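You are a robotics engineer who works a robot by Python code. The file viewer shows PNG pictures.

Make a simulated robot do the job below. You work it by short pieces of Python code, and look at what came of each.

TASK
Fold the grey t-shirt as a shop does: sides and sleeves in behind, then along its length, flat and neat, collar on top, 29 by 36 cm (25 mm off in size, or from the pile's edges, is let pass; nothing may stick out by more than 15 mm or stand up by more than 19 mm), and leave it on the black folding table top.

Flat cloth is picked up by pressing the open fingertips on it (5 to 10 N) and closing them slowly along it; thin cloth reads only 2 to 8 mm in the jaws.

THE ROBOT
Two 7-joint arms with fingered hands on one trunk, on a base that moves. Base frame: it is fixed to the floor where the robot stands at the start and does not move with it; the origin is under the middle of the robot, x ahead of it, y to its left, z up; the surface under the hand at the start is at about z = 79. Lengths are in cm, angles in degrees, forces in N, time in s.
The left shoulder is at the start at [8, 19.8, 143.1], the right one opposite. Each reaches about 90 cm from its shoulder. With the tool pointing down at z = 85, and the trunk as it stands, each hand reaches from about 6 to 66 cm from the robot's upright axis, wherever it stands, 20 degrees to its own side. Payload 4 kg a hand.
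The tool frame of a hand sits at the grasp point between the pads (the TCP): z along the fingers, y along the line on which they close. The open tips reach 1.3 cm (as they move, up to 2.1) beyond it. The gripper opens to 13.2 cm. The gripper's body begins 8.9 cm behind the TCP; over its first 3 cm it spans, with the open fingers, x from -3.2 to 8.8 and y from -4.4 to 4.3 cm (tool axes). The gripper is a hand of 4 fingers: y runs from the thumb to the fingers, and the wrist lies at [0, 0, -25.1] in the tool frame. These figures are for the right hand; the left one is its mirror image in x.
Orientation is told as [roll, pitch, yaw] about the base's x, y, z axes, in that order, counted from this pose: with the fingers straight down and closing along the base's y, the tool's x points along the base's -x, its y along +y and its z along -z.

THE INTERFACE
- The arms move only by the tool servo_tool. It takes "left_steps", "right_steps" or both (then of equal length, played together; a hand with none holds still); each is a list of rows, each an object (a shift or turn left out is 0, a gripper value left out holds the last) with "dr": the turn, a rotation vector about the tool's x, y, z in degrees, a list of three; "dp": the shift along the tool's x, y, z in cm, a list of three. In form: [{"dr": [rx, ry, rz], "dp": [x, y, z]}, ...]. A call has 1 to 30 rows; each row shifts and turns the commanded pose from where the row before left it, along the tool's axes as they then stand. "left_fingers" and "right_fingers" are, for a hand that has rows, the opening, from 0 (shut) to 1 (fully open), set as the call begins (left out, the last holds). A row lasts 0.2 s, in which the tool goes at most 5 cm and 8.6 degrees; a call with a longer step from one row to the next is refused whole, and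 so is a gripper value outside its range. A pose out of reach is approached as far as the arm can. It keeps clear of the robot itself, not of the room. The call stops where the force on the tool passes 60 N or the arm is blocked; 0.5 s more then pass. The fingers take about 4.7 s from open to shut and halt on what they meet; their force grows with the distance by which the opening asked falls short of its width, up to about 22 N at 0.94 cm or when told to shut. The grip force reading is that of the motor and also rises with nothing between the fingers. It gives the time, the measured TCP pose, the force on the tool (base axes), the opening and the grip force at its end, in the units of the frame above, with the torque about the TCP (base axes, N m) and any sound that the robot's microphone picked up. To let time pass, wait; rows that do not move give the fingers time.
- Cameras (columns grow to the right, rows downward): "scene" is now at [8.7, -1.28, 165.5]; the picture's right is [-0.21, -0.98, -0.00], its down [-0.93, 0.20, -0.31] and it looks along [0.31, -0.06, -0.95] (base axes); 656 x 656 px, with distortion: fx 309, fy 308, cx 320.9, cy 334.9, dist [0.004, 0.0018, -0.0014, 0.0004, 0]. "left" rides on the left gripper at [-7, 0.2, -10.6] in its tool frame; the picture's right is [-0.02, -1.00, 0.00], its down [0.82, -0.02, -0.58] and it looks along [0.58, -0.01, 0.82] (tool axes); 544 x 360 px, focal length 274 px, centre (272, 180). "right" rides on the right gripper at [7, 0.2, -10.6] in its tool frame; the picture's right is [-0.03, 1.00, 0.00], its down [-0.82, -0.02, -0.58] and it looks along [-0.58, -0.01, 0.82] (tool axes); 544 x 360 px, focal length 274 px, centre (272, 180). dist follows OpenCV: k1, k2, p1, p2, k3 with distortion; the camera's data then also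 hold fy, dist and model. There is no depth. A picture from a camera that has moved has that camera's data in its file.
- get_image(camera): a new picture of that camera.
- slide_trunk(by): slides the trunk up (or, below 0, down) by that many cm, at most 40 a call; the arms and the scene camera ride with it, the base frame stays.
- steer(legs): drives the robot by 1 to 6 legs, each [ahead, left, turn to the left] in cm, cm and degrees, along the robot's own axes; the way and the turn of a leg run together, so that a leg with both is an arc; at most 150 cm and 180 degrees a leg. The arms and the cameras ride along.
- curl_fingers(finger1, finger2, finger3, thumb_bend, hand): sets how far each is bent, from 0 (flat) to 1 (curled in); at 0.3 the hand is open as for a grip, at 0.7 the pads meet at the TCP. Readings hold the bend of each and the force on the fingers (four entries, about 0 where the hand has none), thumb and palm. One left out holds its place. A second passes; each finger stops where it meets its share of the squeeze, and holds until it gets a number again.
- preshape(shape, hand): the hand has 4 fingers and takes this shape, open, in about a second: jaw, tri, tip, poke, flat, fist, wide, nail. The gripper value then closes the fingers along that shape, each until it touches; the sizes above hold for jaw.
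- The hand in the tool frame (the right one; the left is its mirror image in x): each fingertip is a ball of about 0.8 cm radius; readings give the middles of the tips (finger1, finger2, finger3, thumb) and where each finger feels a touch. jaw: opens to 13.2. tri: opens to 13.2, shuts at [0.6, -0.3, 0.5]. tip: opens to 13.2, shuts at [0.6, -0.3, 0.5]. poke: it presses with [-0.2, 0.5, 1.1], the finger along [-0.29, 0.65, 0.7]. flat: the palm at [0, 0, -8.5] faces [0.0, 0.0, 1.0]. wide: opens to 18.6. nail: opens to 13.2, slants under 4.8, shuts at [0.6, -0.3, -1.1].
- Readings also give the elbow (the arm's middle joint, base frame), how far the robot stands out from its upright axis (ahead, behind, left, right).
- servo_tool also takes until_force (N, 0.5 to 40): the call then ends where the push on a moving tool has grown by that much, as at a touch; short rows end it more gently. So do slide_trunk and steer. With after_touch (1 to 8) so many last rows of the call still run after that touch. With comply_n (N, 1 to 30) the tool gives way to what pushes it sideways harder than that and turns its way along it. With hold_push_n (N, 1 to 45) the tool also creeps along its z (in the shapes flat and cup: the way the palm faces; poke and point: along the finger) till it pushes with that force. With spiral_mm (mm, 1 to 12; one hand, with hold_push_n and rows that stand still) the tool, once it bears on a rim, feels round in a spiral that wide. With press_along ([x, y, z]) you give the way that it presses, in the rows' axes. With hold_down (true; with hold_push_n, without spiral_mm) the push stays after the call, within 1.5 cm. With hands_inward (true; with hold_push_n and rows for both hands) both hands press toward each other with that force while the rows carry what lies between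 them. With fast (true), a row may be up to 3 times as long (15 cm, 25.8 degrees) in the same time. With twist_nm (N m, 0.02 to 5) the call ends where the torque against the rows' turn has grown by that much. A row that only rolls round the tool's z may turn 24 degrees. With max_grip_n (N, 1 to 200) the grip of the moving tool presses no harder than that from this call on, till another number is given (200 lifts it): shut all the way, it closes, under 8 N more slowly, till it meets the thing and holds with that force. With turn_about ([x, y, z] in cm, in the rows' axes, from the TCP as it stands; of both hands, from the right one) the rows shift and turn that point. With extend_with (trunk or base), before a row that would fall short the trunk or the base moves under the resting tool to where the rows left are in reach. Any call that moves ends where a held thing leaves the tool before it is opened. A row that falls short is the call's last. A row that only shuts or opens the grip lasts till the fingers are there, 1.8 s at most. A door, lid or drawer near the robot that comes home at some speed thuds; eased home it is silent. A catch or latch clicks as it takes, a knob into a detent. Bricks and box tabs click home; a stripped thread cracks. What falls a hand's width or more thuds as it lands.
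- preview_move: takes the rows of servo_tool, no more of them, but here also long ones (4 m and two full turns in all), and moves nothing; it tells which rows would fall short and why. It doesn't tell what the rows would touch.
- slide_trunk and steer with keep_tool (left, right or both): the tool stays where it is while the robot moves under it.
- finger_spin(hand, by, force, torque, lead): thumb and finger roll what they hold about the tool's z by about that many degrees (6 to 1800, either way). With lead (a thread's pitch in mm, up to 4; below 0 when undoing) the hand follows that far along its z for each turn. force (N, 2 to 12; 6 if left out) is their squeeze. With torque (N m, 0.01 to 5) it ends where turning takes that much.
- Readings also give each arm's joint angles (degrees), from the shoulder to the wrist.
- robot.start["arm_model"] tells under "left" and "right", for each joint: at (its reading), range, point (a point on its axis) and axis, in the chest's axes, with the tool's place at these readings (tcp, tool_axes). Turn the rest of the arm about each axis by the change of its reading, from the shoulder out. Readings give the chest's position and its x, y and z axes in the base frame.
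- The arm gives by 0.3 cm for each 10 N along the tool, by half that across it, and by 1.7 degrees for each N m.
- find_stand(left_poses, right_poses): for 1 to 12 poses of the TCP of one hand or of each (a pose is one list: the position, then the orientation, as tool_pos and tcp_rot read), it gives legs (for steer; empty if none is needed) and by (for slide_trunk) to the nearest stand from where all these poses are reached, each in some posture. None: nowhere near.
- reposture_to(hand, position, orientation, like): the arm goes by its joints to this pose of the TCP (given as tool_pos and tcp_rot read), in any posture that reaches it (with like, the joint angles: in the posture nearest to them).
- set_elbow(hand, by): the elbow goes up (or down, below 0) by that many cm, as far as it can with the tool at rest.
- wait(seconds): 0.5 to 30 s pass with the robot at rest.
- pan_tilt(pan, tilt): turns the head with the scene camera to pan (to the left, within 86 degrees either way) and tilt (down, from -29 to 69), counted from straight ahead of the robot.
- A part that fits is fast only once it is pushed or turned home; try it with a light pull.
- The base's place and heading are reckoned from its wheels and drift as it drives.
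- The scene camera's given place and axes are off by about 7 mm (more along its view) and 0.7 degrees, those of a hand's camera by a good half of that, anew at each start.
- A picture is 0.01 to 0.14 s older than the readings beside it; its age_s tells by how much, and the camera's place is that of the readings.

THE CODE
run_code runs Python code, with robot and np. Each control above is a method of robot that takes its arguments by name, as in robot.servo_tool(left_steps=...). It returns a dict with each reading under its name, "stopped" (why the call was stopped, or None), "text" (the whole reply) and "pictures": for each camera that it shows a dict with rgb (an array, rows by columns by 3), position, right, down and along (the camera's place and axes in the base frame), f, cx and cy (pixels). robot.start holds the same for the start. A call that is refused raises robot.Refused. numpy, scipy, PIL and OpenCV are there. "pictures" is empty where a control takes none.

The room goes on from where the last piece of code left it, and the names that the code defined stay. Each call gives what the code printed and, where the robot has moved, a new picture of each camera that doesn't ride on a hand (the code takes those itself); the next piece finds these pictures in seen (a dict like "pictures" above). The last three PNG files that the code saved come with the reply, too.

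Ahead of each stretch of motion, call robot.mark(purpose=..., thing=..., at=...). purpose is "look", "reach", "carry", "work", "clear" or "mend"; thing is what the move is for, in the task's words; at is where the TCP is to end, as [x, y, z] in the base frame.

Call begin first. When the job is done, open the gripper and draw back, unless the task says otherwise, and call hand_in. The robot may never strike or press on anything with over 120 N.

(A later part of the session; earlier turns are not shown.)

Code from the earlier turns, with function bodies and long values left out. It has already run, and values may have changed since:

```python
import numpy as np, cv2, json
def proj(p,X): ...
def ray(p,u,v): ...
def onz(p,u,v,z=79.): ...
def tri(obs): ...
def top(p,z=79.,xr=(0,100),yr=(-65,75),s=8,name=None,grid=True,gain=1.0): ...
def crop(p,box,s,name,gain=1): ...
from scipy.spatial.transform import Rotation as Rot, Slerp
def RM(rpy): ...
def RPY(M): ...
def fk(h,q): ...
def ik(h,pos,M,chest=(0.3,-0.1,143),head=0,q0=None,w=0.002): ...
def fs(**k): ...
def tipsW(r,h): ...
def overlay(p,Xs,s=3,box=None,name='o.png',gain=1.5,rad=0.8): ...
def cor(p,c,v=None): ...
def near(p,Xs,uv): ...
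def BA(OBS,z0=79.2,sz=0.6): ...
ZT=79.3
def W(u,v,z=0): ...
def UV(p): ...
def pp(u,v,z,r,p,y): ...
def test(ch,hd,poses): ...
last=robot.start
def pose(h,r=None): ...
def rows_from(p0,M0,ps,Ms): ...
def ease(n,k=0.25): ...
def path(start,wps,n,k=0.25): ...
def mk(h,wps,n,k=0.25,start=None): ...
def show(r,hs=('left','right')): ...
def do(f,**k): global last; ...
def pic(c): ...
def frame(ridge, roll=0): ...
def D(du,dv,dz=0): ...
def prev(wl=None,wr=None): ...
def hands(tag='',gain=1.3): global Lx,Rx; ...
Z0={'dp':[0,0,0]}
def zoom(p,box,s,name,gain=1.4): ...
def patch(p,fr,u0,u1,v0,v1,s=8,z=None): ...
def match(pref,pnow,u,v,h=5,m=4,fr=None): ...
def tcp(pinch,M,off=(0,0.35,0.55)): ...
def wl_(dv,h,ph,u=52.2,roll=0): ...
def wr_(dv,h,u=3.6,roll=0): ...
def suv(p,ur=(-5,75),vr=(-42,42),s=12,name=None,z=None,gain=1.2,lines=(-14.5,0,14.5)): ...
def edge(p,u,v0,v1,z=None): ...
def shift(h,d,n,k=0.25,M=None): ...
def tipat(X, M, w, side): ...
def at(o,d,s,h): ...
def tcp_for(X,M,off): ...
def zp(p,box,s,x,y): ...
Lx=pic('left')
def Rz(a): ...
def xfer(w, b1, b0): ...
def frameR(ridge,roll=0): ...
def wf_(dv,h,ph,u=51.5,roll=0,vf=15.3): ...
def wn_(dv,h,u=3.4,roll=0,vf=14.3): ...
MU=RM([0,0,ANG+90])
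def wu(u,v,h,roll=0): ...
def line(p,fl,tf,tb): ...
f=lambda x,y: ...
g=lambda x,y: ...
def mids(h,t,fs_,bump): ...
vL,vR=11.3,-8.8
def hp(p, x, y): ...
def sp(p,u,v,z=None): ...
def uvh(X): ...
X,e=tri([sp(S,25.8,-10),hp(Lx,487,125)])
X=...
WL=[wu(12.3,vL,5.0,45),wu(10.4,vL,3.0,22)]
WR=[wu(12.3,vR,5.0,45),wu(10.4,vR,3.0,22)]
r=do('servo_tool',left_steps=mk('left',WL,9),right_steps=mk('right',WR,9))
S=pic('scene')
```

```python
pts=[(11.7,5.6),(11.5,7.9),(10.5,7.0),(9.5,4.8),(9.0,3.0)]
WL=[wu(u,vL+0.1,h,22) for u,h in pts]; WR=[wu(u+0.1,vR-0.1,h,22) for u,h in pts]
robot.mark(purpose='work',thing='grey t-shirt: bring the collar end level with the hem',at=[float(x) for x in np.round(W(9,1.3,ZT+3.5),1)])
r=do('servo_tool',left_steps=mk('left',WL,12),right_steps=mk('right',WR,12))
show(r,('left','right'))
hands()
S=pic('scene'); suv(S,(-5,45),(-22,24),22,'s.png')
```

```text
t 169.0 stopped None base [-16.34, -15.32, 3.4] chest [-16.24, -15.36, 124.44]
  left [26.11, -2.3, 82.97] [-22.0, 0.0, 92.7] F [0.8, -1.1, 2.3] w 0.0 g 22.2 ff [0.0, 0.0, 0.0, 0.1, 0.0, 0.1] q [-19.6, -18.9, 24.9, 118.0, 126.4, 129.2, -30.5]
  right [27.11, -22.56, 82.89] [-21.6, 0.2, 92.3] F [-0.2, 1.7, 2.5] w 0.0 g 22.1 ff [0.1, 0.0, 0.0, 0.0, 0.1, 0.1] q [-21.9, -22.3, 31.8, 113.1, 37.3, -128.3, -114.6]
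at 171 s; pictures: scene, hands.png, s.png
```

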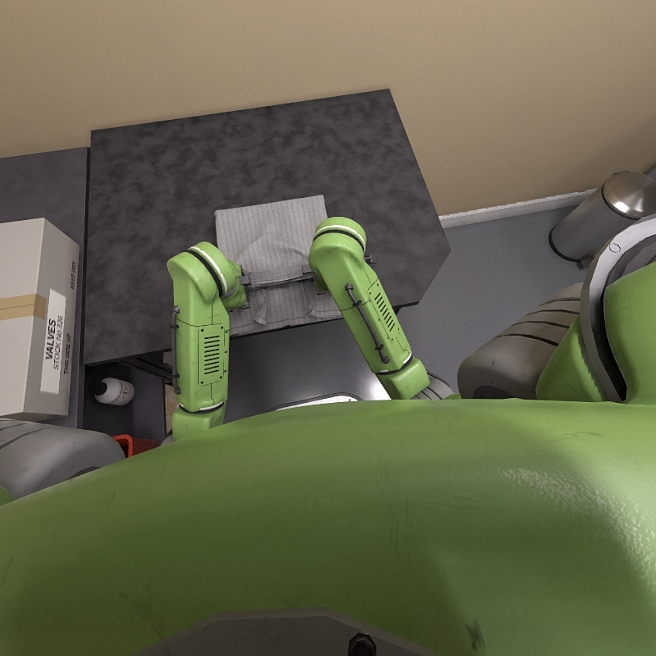

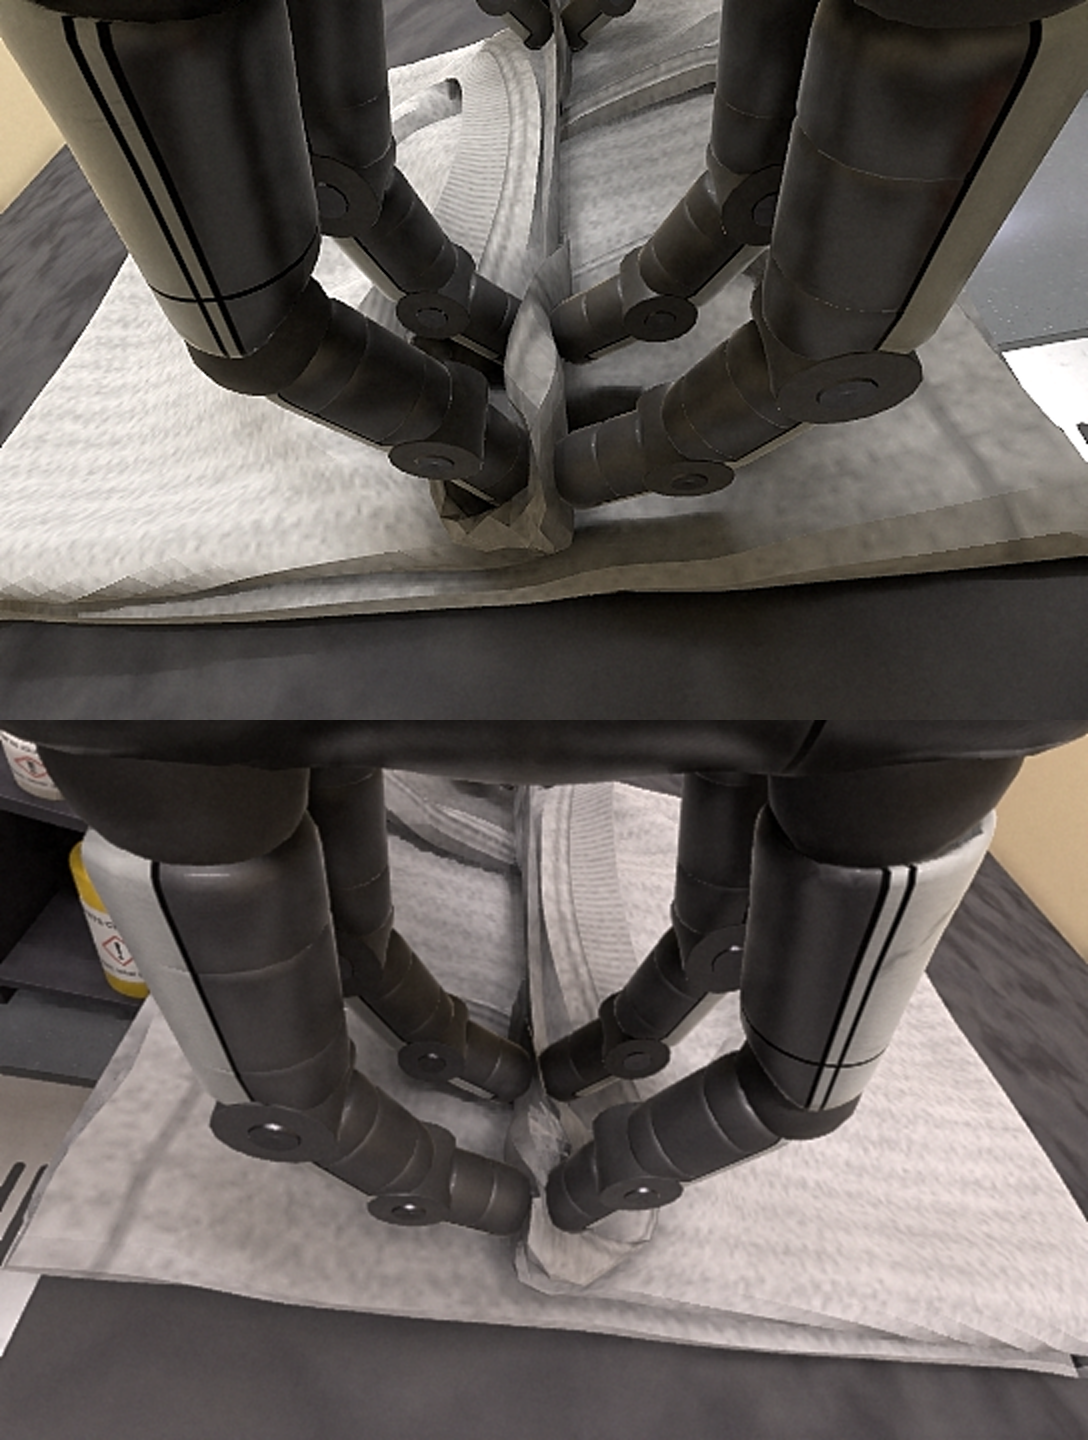

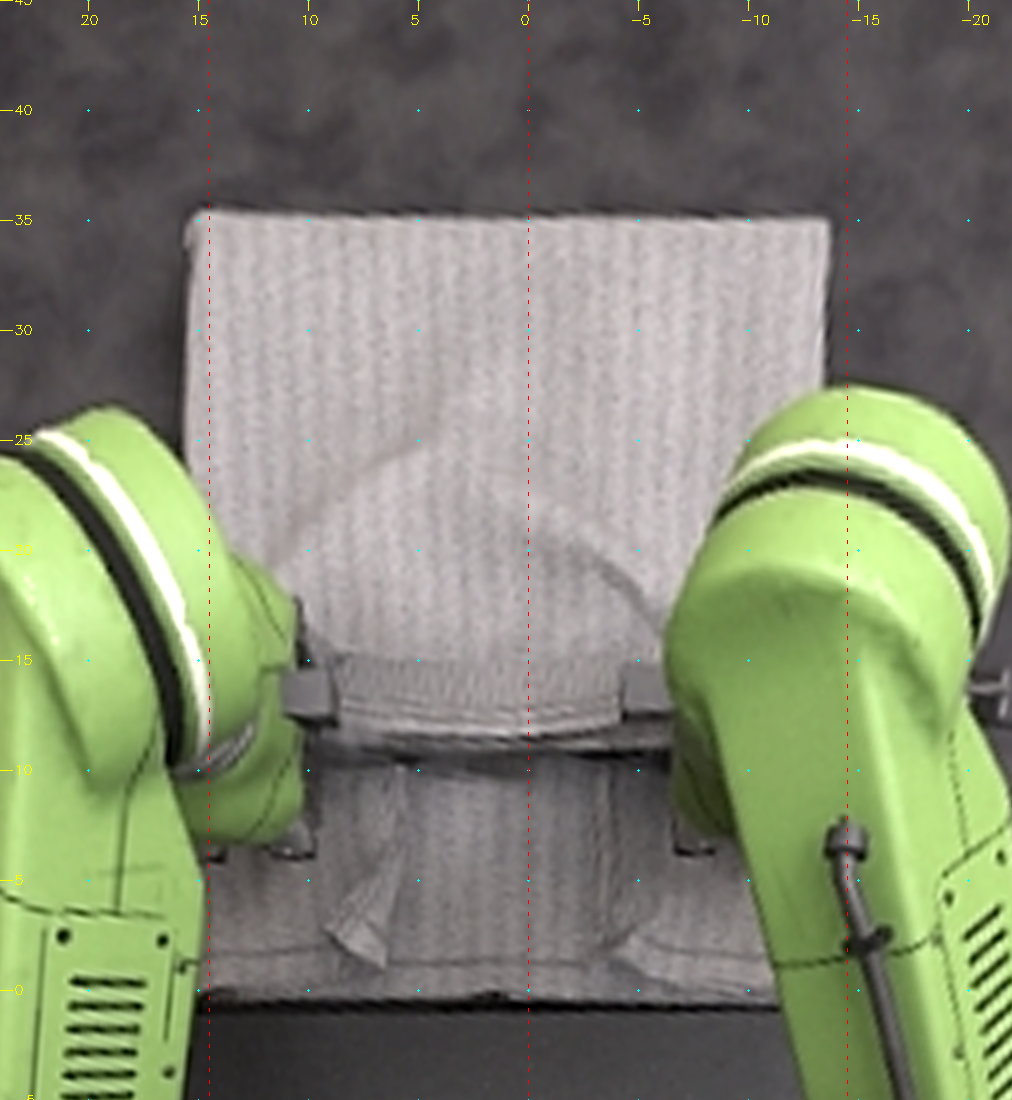

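```python
robot.mark(purpose='clear',thing='grey t-shirt: let go of the shoulders',at=[float(x) for x in np.round(W(11,1.3,ZT+7),1)])
WL=[wu(9.0,11.4,5.0,18),wu(11,11.0,6.5,10)]; WR=[wu(9.1,-8.9,5.0,18),wu(11,-8.5,6.5,10)]
r=do('servo_tool',left_steps=[Z0]+mk('left',WL,5),right_steps=[Z0]+mk('right',WR,5),left_fingers=0.24,right_fingers=0.24)
show(r,('left','right'))
hands(gain=1.15)
S=pic('scene'); suv(S,(-5,45),(-22,24),22,'s.png')
```

```text
t 173.4 stopped None base [-16.34, -15.32, 3.4] chest [-16.2, -15.36, 124.44]
  left [28.25, -2.61, 86.37] [-10.1, 0.2, 92.2] F [1.0, 0.4, 0.9] w 2.75 g 0.0 ff [0.0, 0.0, 0.1, 0.0, 0.0, 0.0] q [-16.2, -15.3, 47.0, 95.0, 107.6, 159.0, -56.1]
  right [29.06, -22.16, 86.37] [-10.2, 0.1, 92.8] F [-1.2, 0.8, 0.1] w 3.09 g 0.0 ff [0.1, 0.0, 0.0, 0.0, 0.0, 0.1] q [-17.8, -18.6, 52.3, 91.4, 62.3, -154.9, -97.5]
at 174 s; pictures: scene, hands.png, s.png
```

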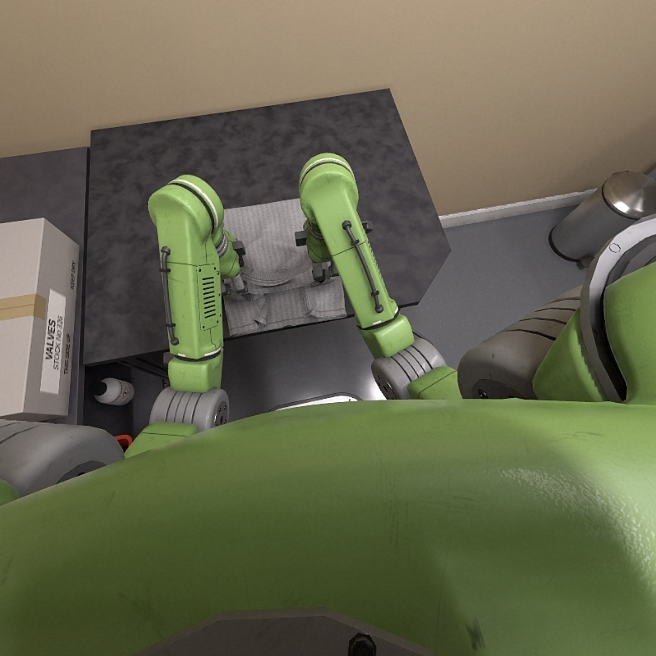

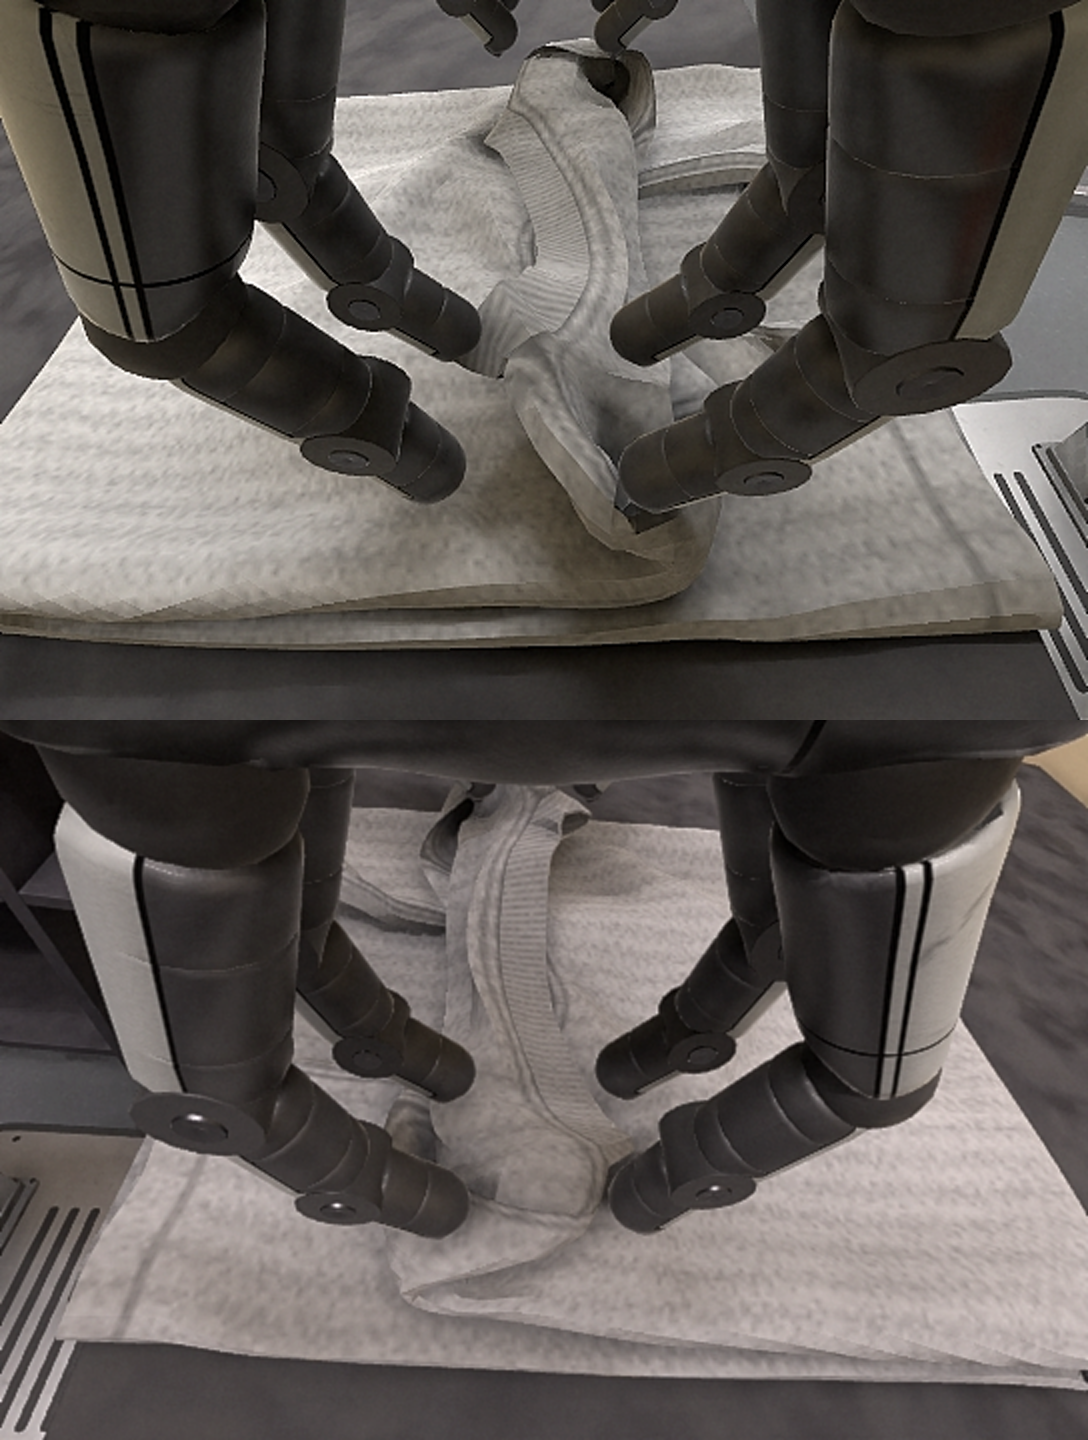

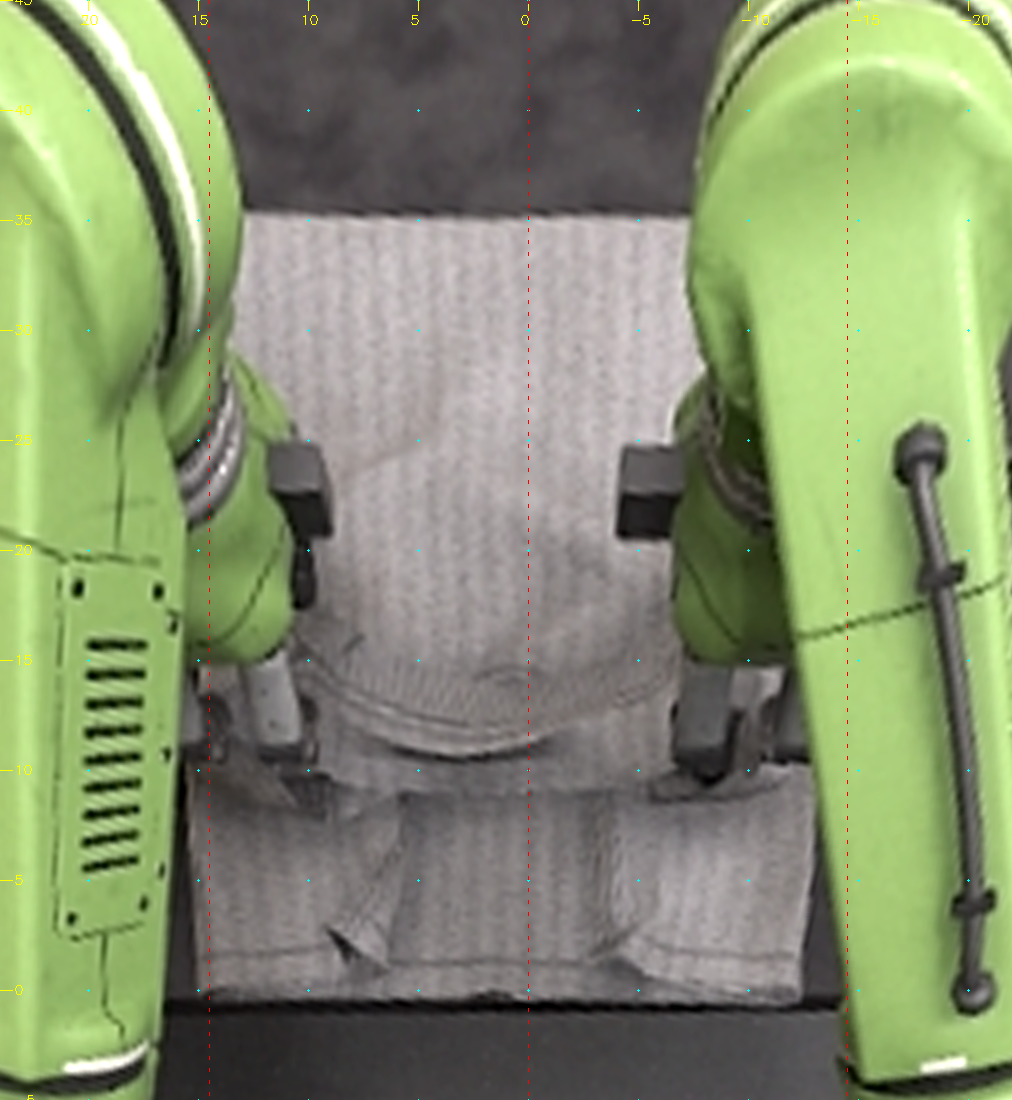

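```python
zoom(Lx,(180,0,400,320),4,'zl.png',1.1); zoom(Rx,(170,20,370,320),4,'zr.png',1.1)
def both(a,b,name):
    X,e=tri([hp(Lx,*a),hp(Rx,*b)]); print(name,uvh(X),e)
both((486,142),(640,1150),'right collar tip')
both((500,280),(560,836),'left collar tip a')
both((470,370),(590,820),'left collar tip b')
for h in ('left','right'):
    p,M=pose(h); print(h,[uvh(p+M@np.array(t)) for t in last[h+'_fingertips']])
```

```text
right collar tip [15.35 -6.53  2.19] [array([1.8, 0.4]), array([ 2.6, -0.3])]
left collar tip a [12.68  6.34  5.65] [array([-2. , -0.2]), array([-1.4,  0.1])]
left collar tip b [13.92  8.95  5.05] [array([5.2, 0.7]), array([ 3.1, -0.6])]
left [array([ 8.91, 12.79,  6.12]), array([9.1 , 9.26, 6.09]), array([13.36,  9.14,  6.97]), array([13.54, 12.84,  6.94])]
right [array([  8.83, -10.4 ,   6.21]), array([ 8.81, -6.8 ,  6.17]), array([13.41, -6.76,  6.98]), array([ 13.48, -10.28,   6.96])]
at 174 s; pictures: zl.png, zr.png
```

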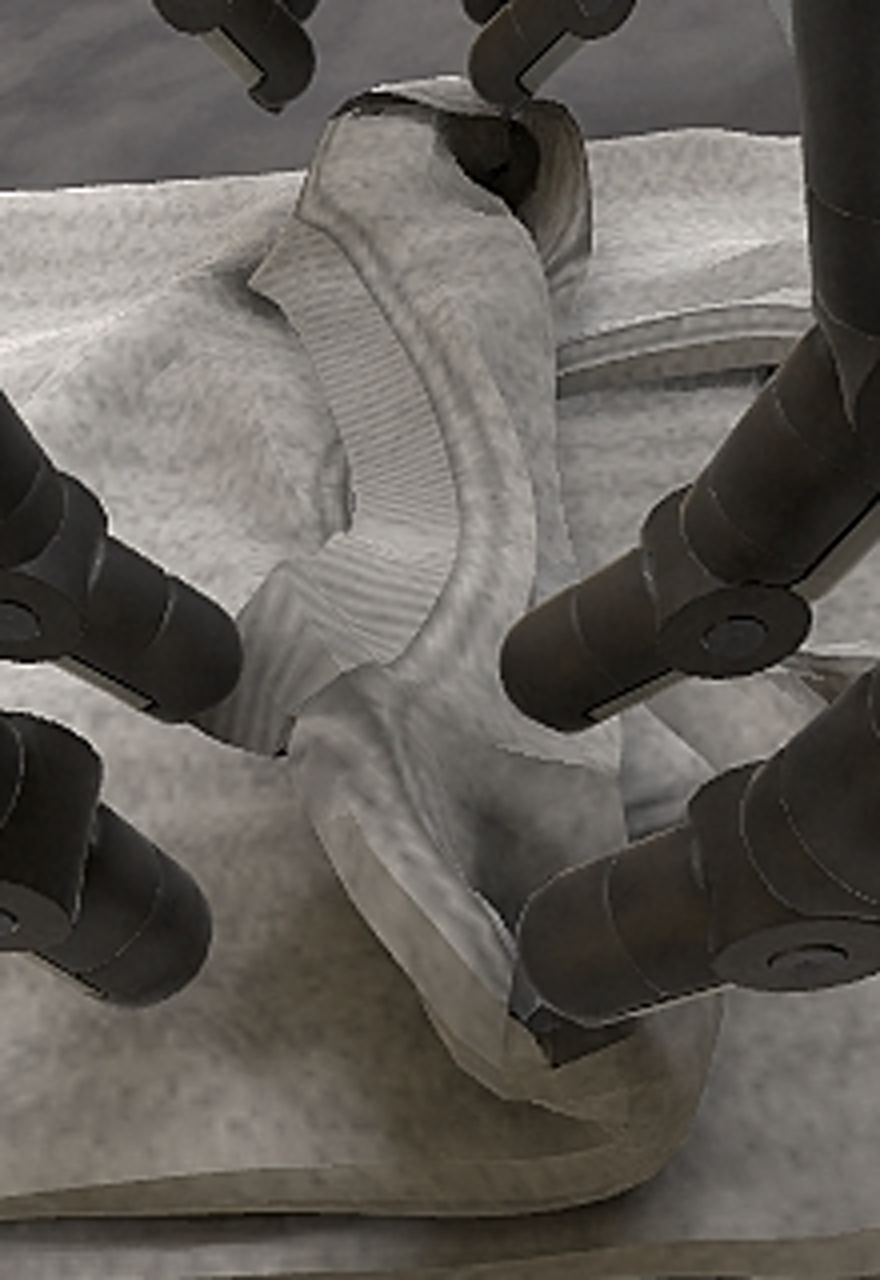

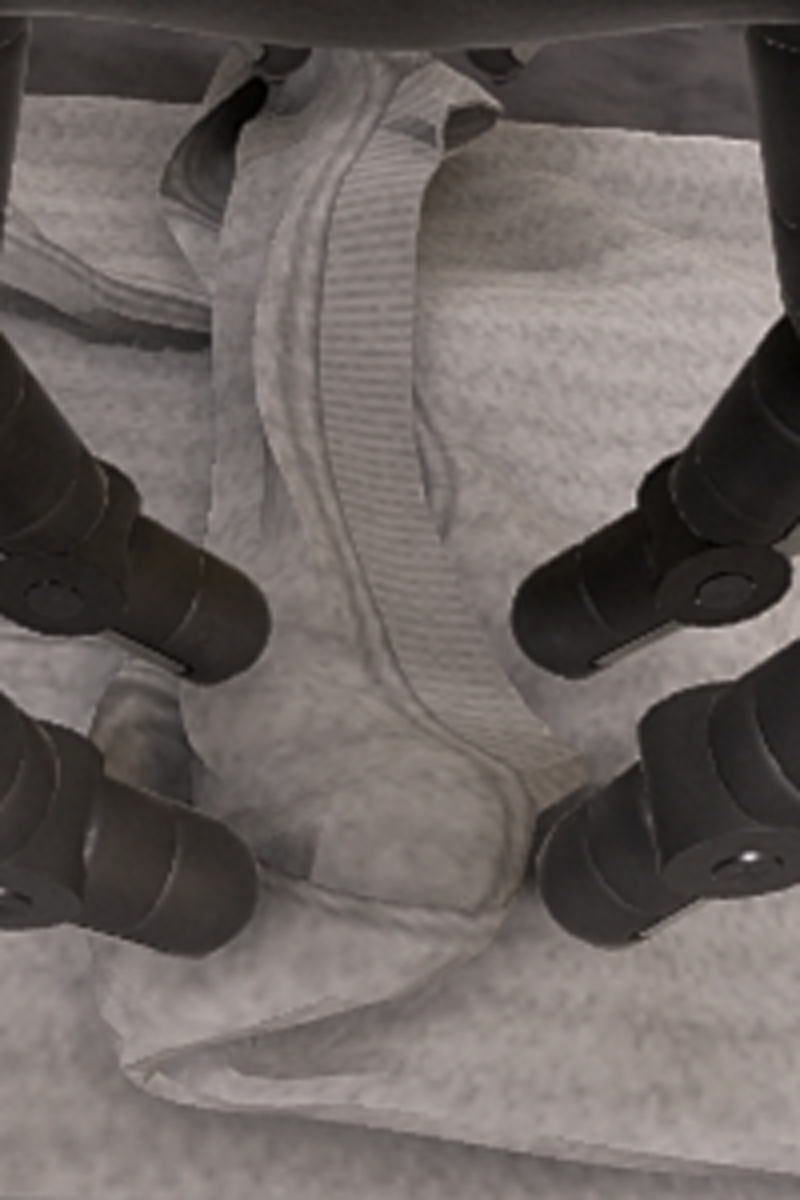

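```python
def ft(u,v,h,roll,w=9.0,side=-1):
    M=Rot.from_rotvec(D(0,-1)*np.radians(roll)).as_matrix()@MU
    return (W(u,v,ZT+h)-M@np.array([0,side*(w/2+0.8),0.5]),M)
A=[(17.6,7.0,7),(17.8,4.8,4),(17.0,3.0,2)]
B=[(13,2.9,2),(8.5,2.9,3),(4.5,2.9,6),(1.5,3.3,9)]
prev([ft(u,10.8,h,r_) for u,h,r_ in A+B],[ft(u,-8.9,h,r_) for u,h,r_ in A+B])
for u,h,r_ in A+B:
    p,M=ft(u,10.8,h,r_); print(uvh(p),uvh(p+M@np.array([0,5.3,0.5])))
```

```text
every row is in reach
left fingertips at the last pose, as now bent (base frame): [[11.0, -1.8, 81.4], [11.1, -5.4, 81.4], [15.9, -5.2, 82.1], [15.7, -1.6, 82.1]]
right fingertips at the last pose, as now bent (base frame): [[12.1, -24.9, 81.4], [11.9, -21.4, 81.4], [16.5, -21.2, 82.2], [16.7, -24.8, 82.2]]
[12.28 10.8   6.85] [ 7.08 10.8   5.71]
[12.48 10.8   4.93] [ 7.23 10.8   4.06]
[11.69 10.8   3.31] [ 6.41 10.8   2.63]
[ 7.69 10.8   3.21] [ 2.41 10.8   2.53]
[ 3.18 10.8   3.12] [-2.09 10.8   2.35]
[-0.82 10.8   2.84] [-6.04 10.8   1.79]
[-3.81 10.8   2.96] [-8.97 10.8   1.64]
at 174 s; pictures: scene
```

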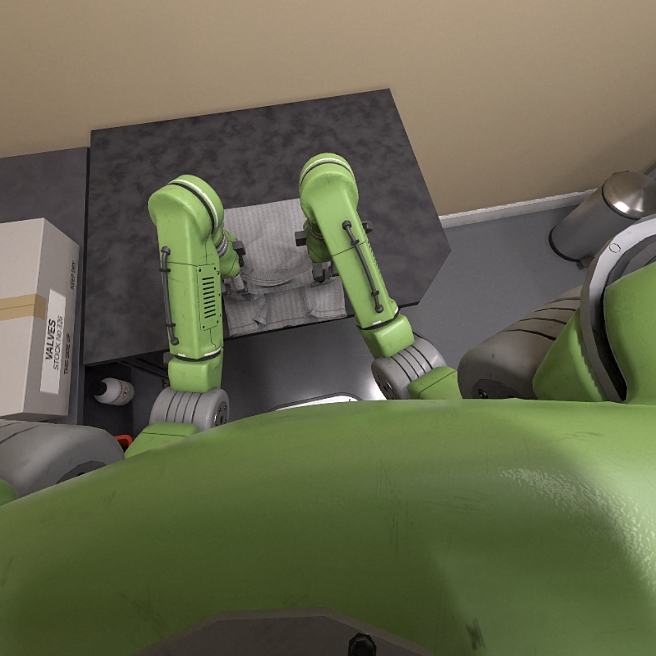

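```python
robot.mark(purpose='reach',thing='grey t-shirt: turned-back collar strip',at=[float(x) for x in np.round(W(11.5,1,ZT+3.3),1)])
w=9.6
def rowsA(h,v):
    a=ft(17.8,v,6.8,7,w); 
    return mk(h,[a],10)+mk(h,[ft(17.9,v,4.8,4,w),ft(17.2,v,3.0,2,w)],6,start=a)
r=do('servo_tool',left_steps=rowsA('left',10.8),right_steps=rowsA('right',-8.9),left_fingers=w/13.2,right_fingers=w/13.2)
show(r,('left','right'))
hands(gain=1.15)
for h in ('left','right'):
    p,M=pose(h); print(h,[uvh(p+M@np.array(t)) for t in last[h+'_fingertips']])
```

```text
t 178.1 stopped None base [-16.34, -15.32, 3.4] chest [-16.13, -15.36, 124.79]
  left [28.77, -2.82, 82.55] [-1.9, -0.2, 92.6] F [1.2, -0.4, 1.9] w 9.62 g 0.1 ff [0.0, 0.1, 0.0, 0.0, 0.0, 0.0] q [-15.1, -10.2, 44.6, 83.9, 110.5, 158.0, -54.7]
  right [29.66, -22.42, 82.61] [-2.0, -0.2, 92.3] F [0.0, 0.7, 0.3] w 9.58 g 0.1 ff [0.0, 0.1, 0.1, 0.0, 0.1, 0.0] q [-15.2, -13.8, 50.6, 80.1, 64.2, -153.3, -99.2]
left [array([ 6.12, 12.58,  2.44]), array([6.1 , 8.95, 2.44]), array([17.23,  8.99,  2.79]), array([17.27, 12.55,  2.83])]
right [array([  6.02, -10.68,   2.58]), array([ 6.21, -7.05,  2.45]), array([17.24, -7.04,  2.91]), array([ 17.27, -10.67,   2.83])]
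at 178 s; pictures: scene, hands.png
```

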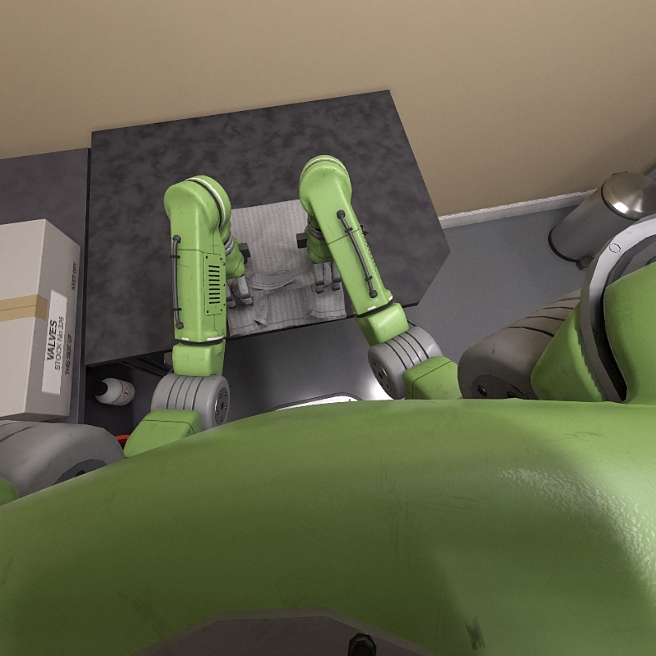

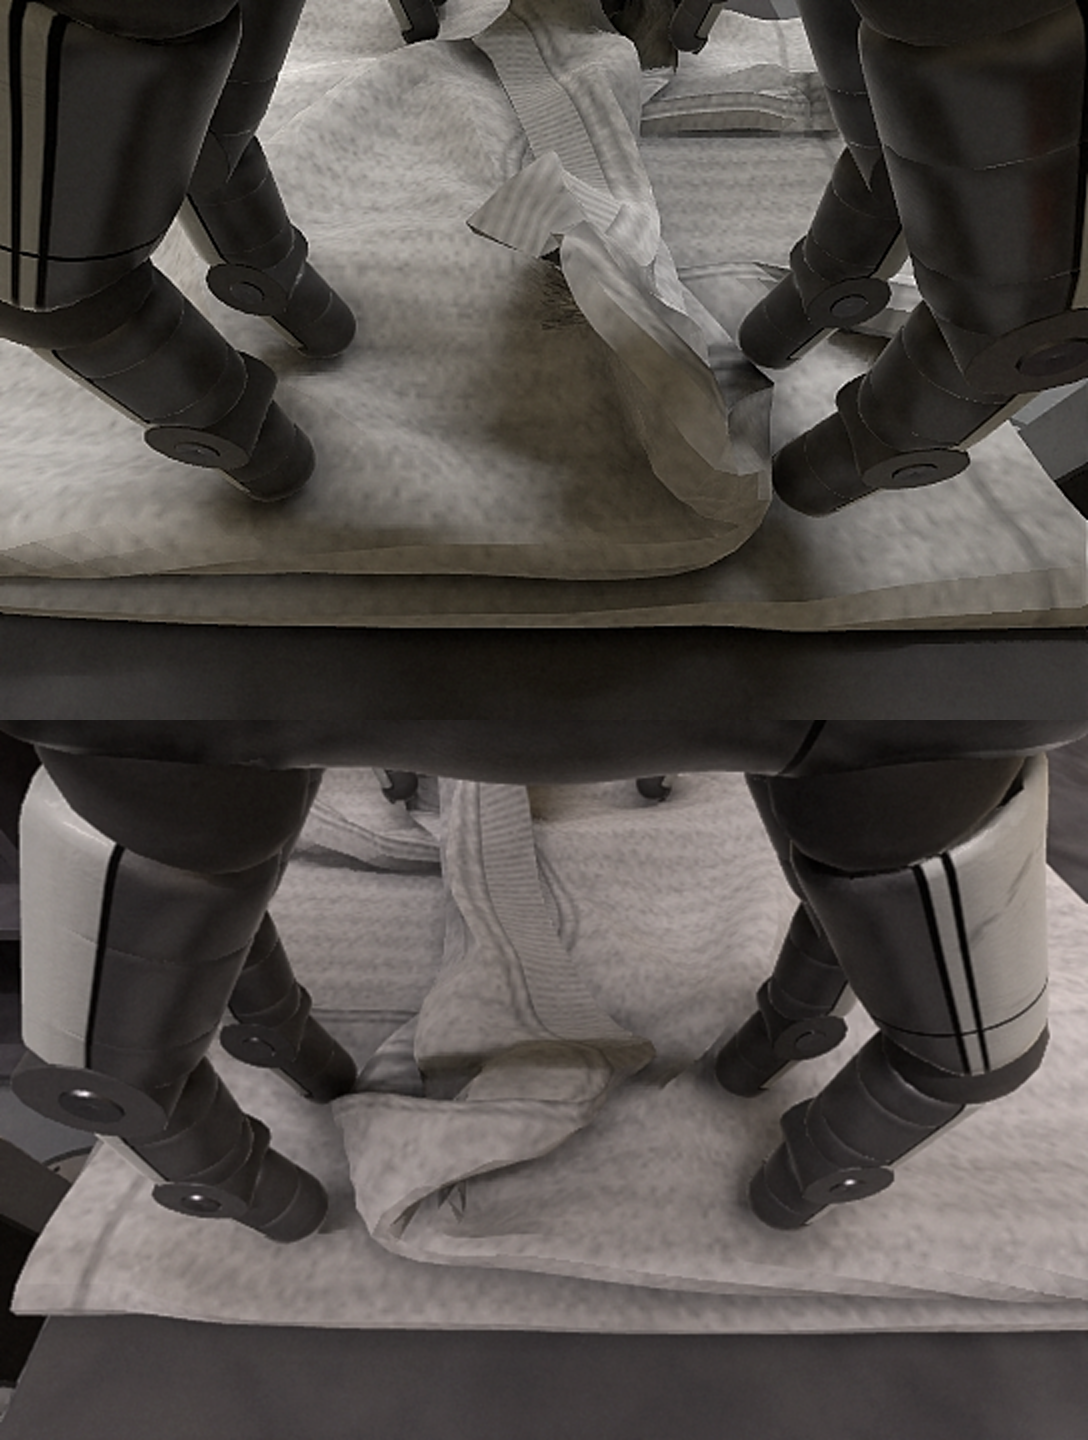

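```python
robot.mark(purpose='work',thing='grey t-shirt: stroke the collar strip out flat',at=[float(x) for x in np.round(W(-1,1,ZT+3),1)])
B=[(13,3.0,2),(8.5,3.0,3),(4.5,3.0,6)]
r=do('servo_tool',left_steps=mk('left',[ft(u,10.8,h,r_,w) for u,h,r_ in B],10),right_steps=mk('right',[ft(u,-8.9,h,r_,w) for u,h,r_ in B],10))
show(r,('left','right'))
hands(gain=1.15)
S=pic('scene'); suv(S,(-8,42),(-22,24),22,'s.png')
for h in ('left','right'):
    p,M=pose(h); print(h,[uvh(p+M@np.array(t)) for t in last[h+'_fingertips']])
```

```text
t 180.6 stopped None base [-16.34, -15.32, 3.4] chest [-16.26, -15.36, 125.19]
  left [16.0, -3.27, 82.22] [-5.7, 0.2, 92.7] F [0.7, 0.3, 0.8] w 9.62 g 0.1 ff [0.1, 0.1, 0.1, 0.0, 0.0, 0.0] q [-22.9, -40.2, 50.1, 107.5, 119.1, 146.3, -37.5]
  right [16.77, -23.02, 82.19] [-5.8, 0.1, 92.5] F [-0.7, -1.0, 2.7] w 9.58 g 0.1 ff [0.0, 0.1, 0.0, 0.2, 0.0, 0.0] q [-25.0, -31.2, 36.1, 116.5, 65.0, -157.1, -87.7]
left [array([-6.59, 12.67,  1.74]), array([-6.61,  9.04,  1.76]), array([4.48, 9.1 , 2.84]), array([ 4.5 , 12.66,  2.87])]
right [array([ -6.81, -10.74,   1.79]), array([-6.63, -7.11,  1.66]), array([ 4.34, -7.06,  2.85]), array([  4.39, -10.69,   2.79])]
at 181 s; pictures: scene, hands.png, s.png
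```

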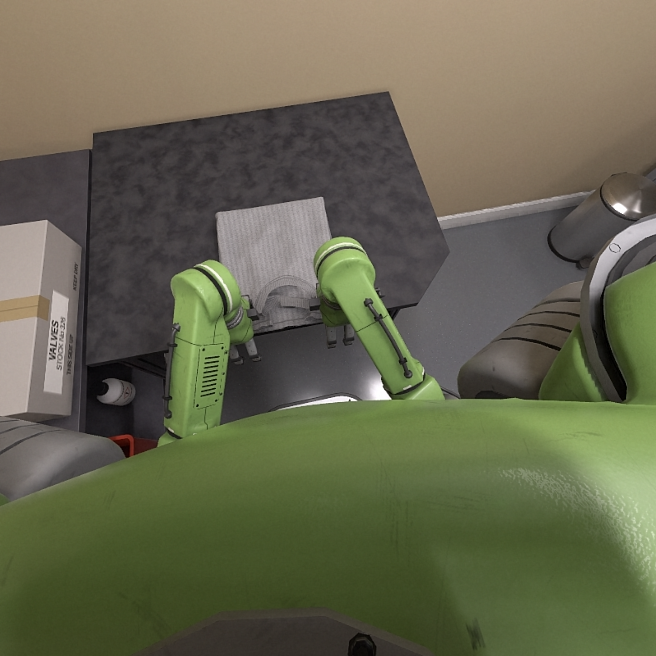

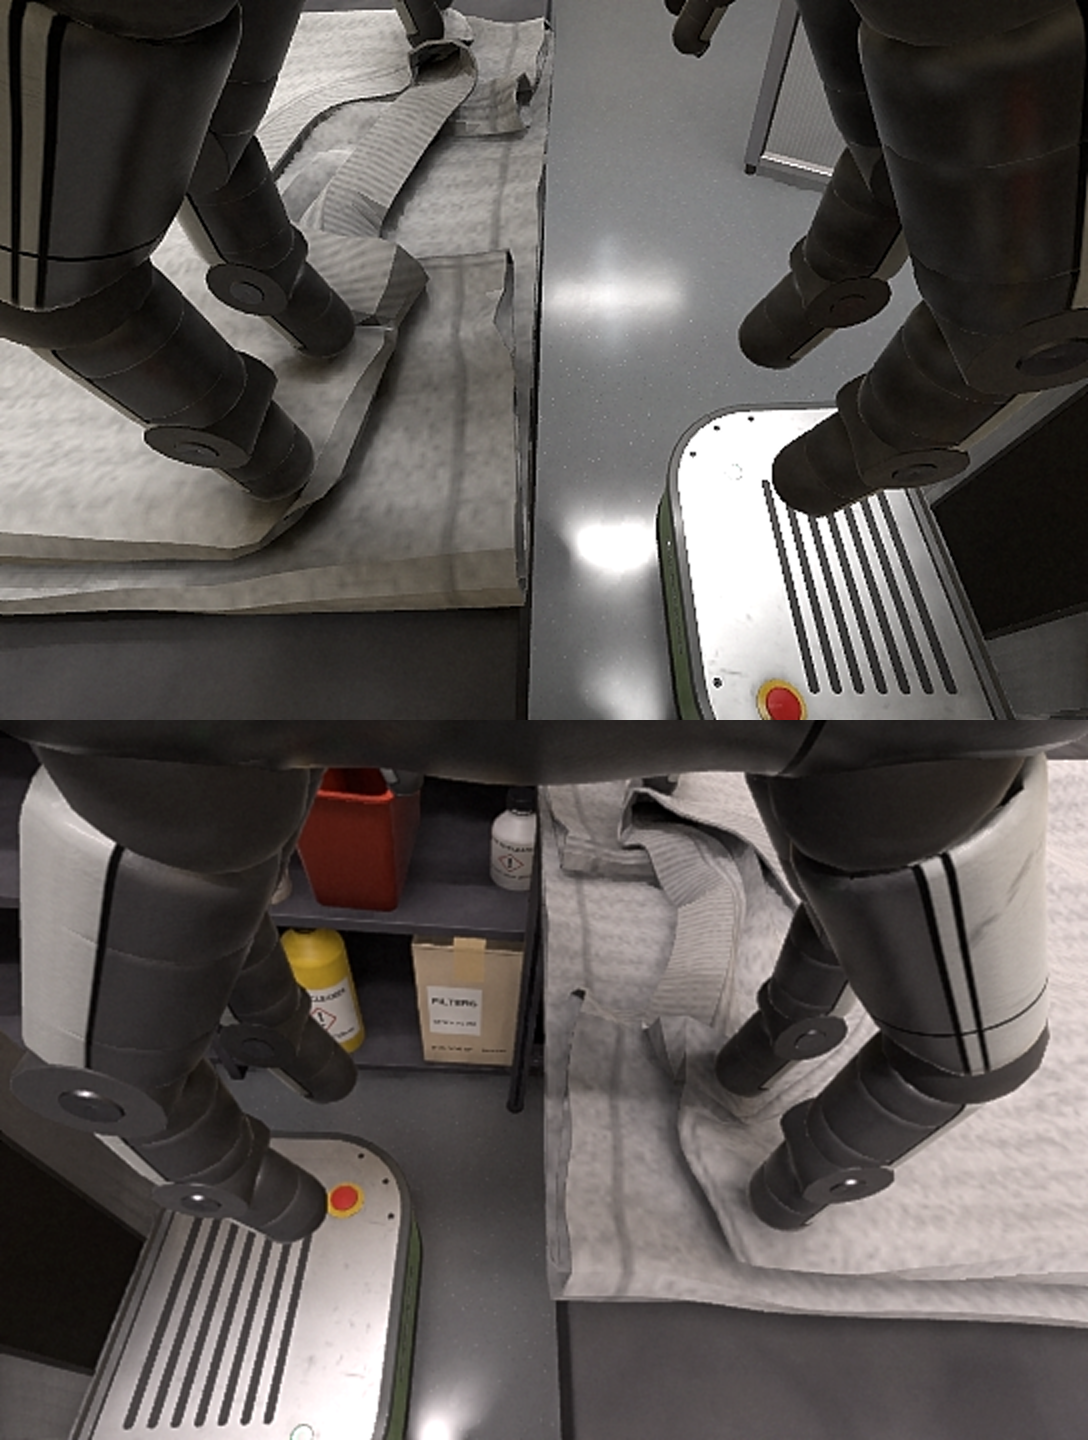

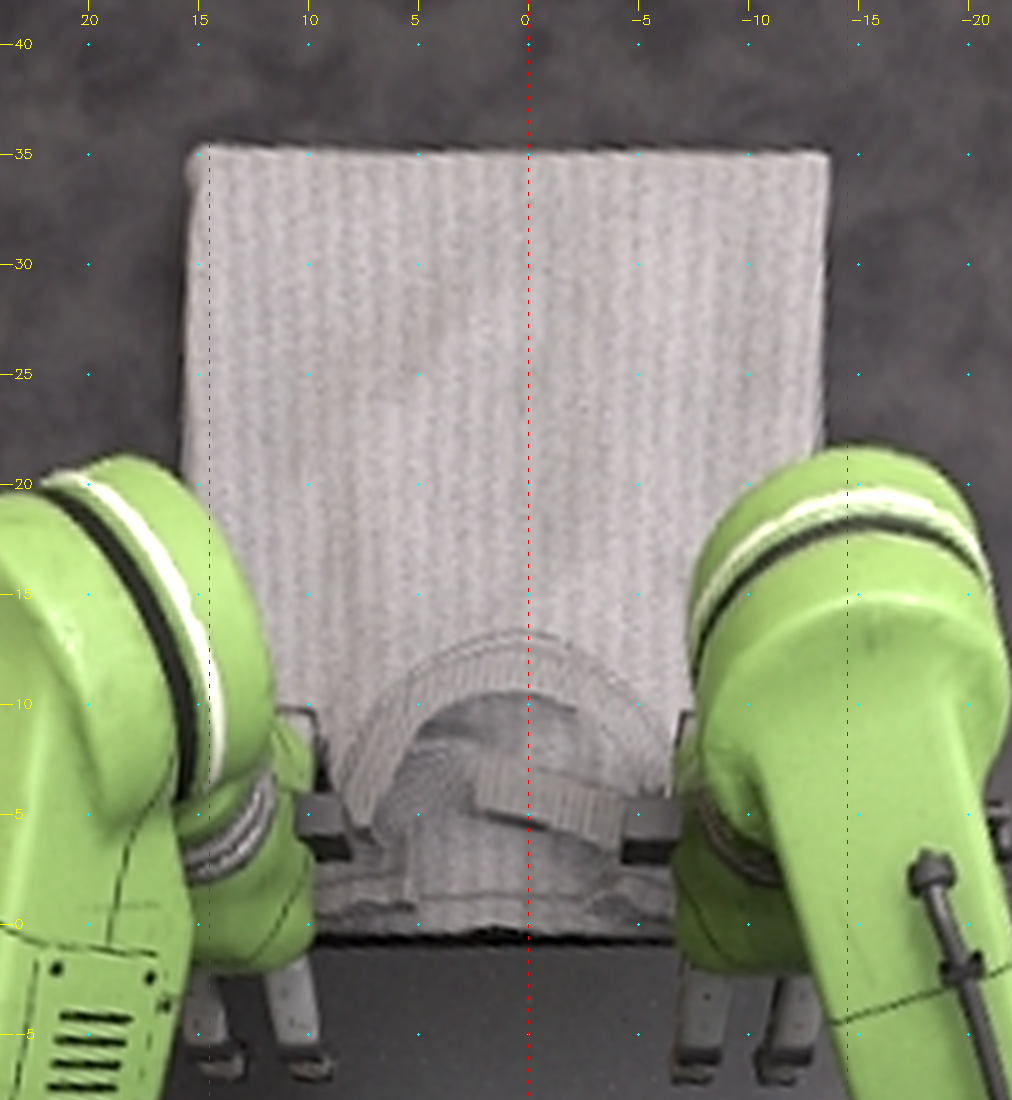

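```python
zoom(Lx,(110,0,290,200),6,'zl.png',1.15); zoom(Rx,(260,20,440,220),6,'zr.png',1.15)
suv(S,(-4,18),(-12,14),40,'s.png')
```

```text
at 181 s; pictures: zl.png, zr.png, s.png
```

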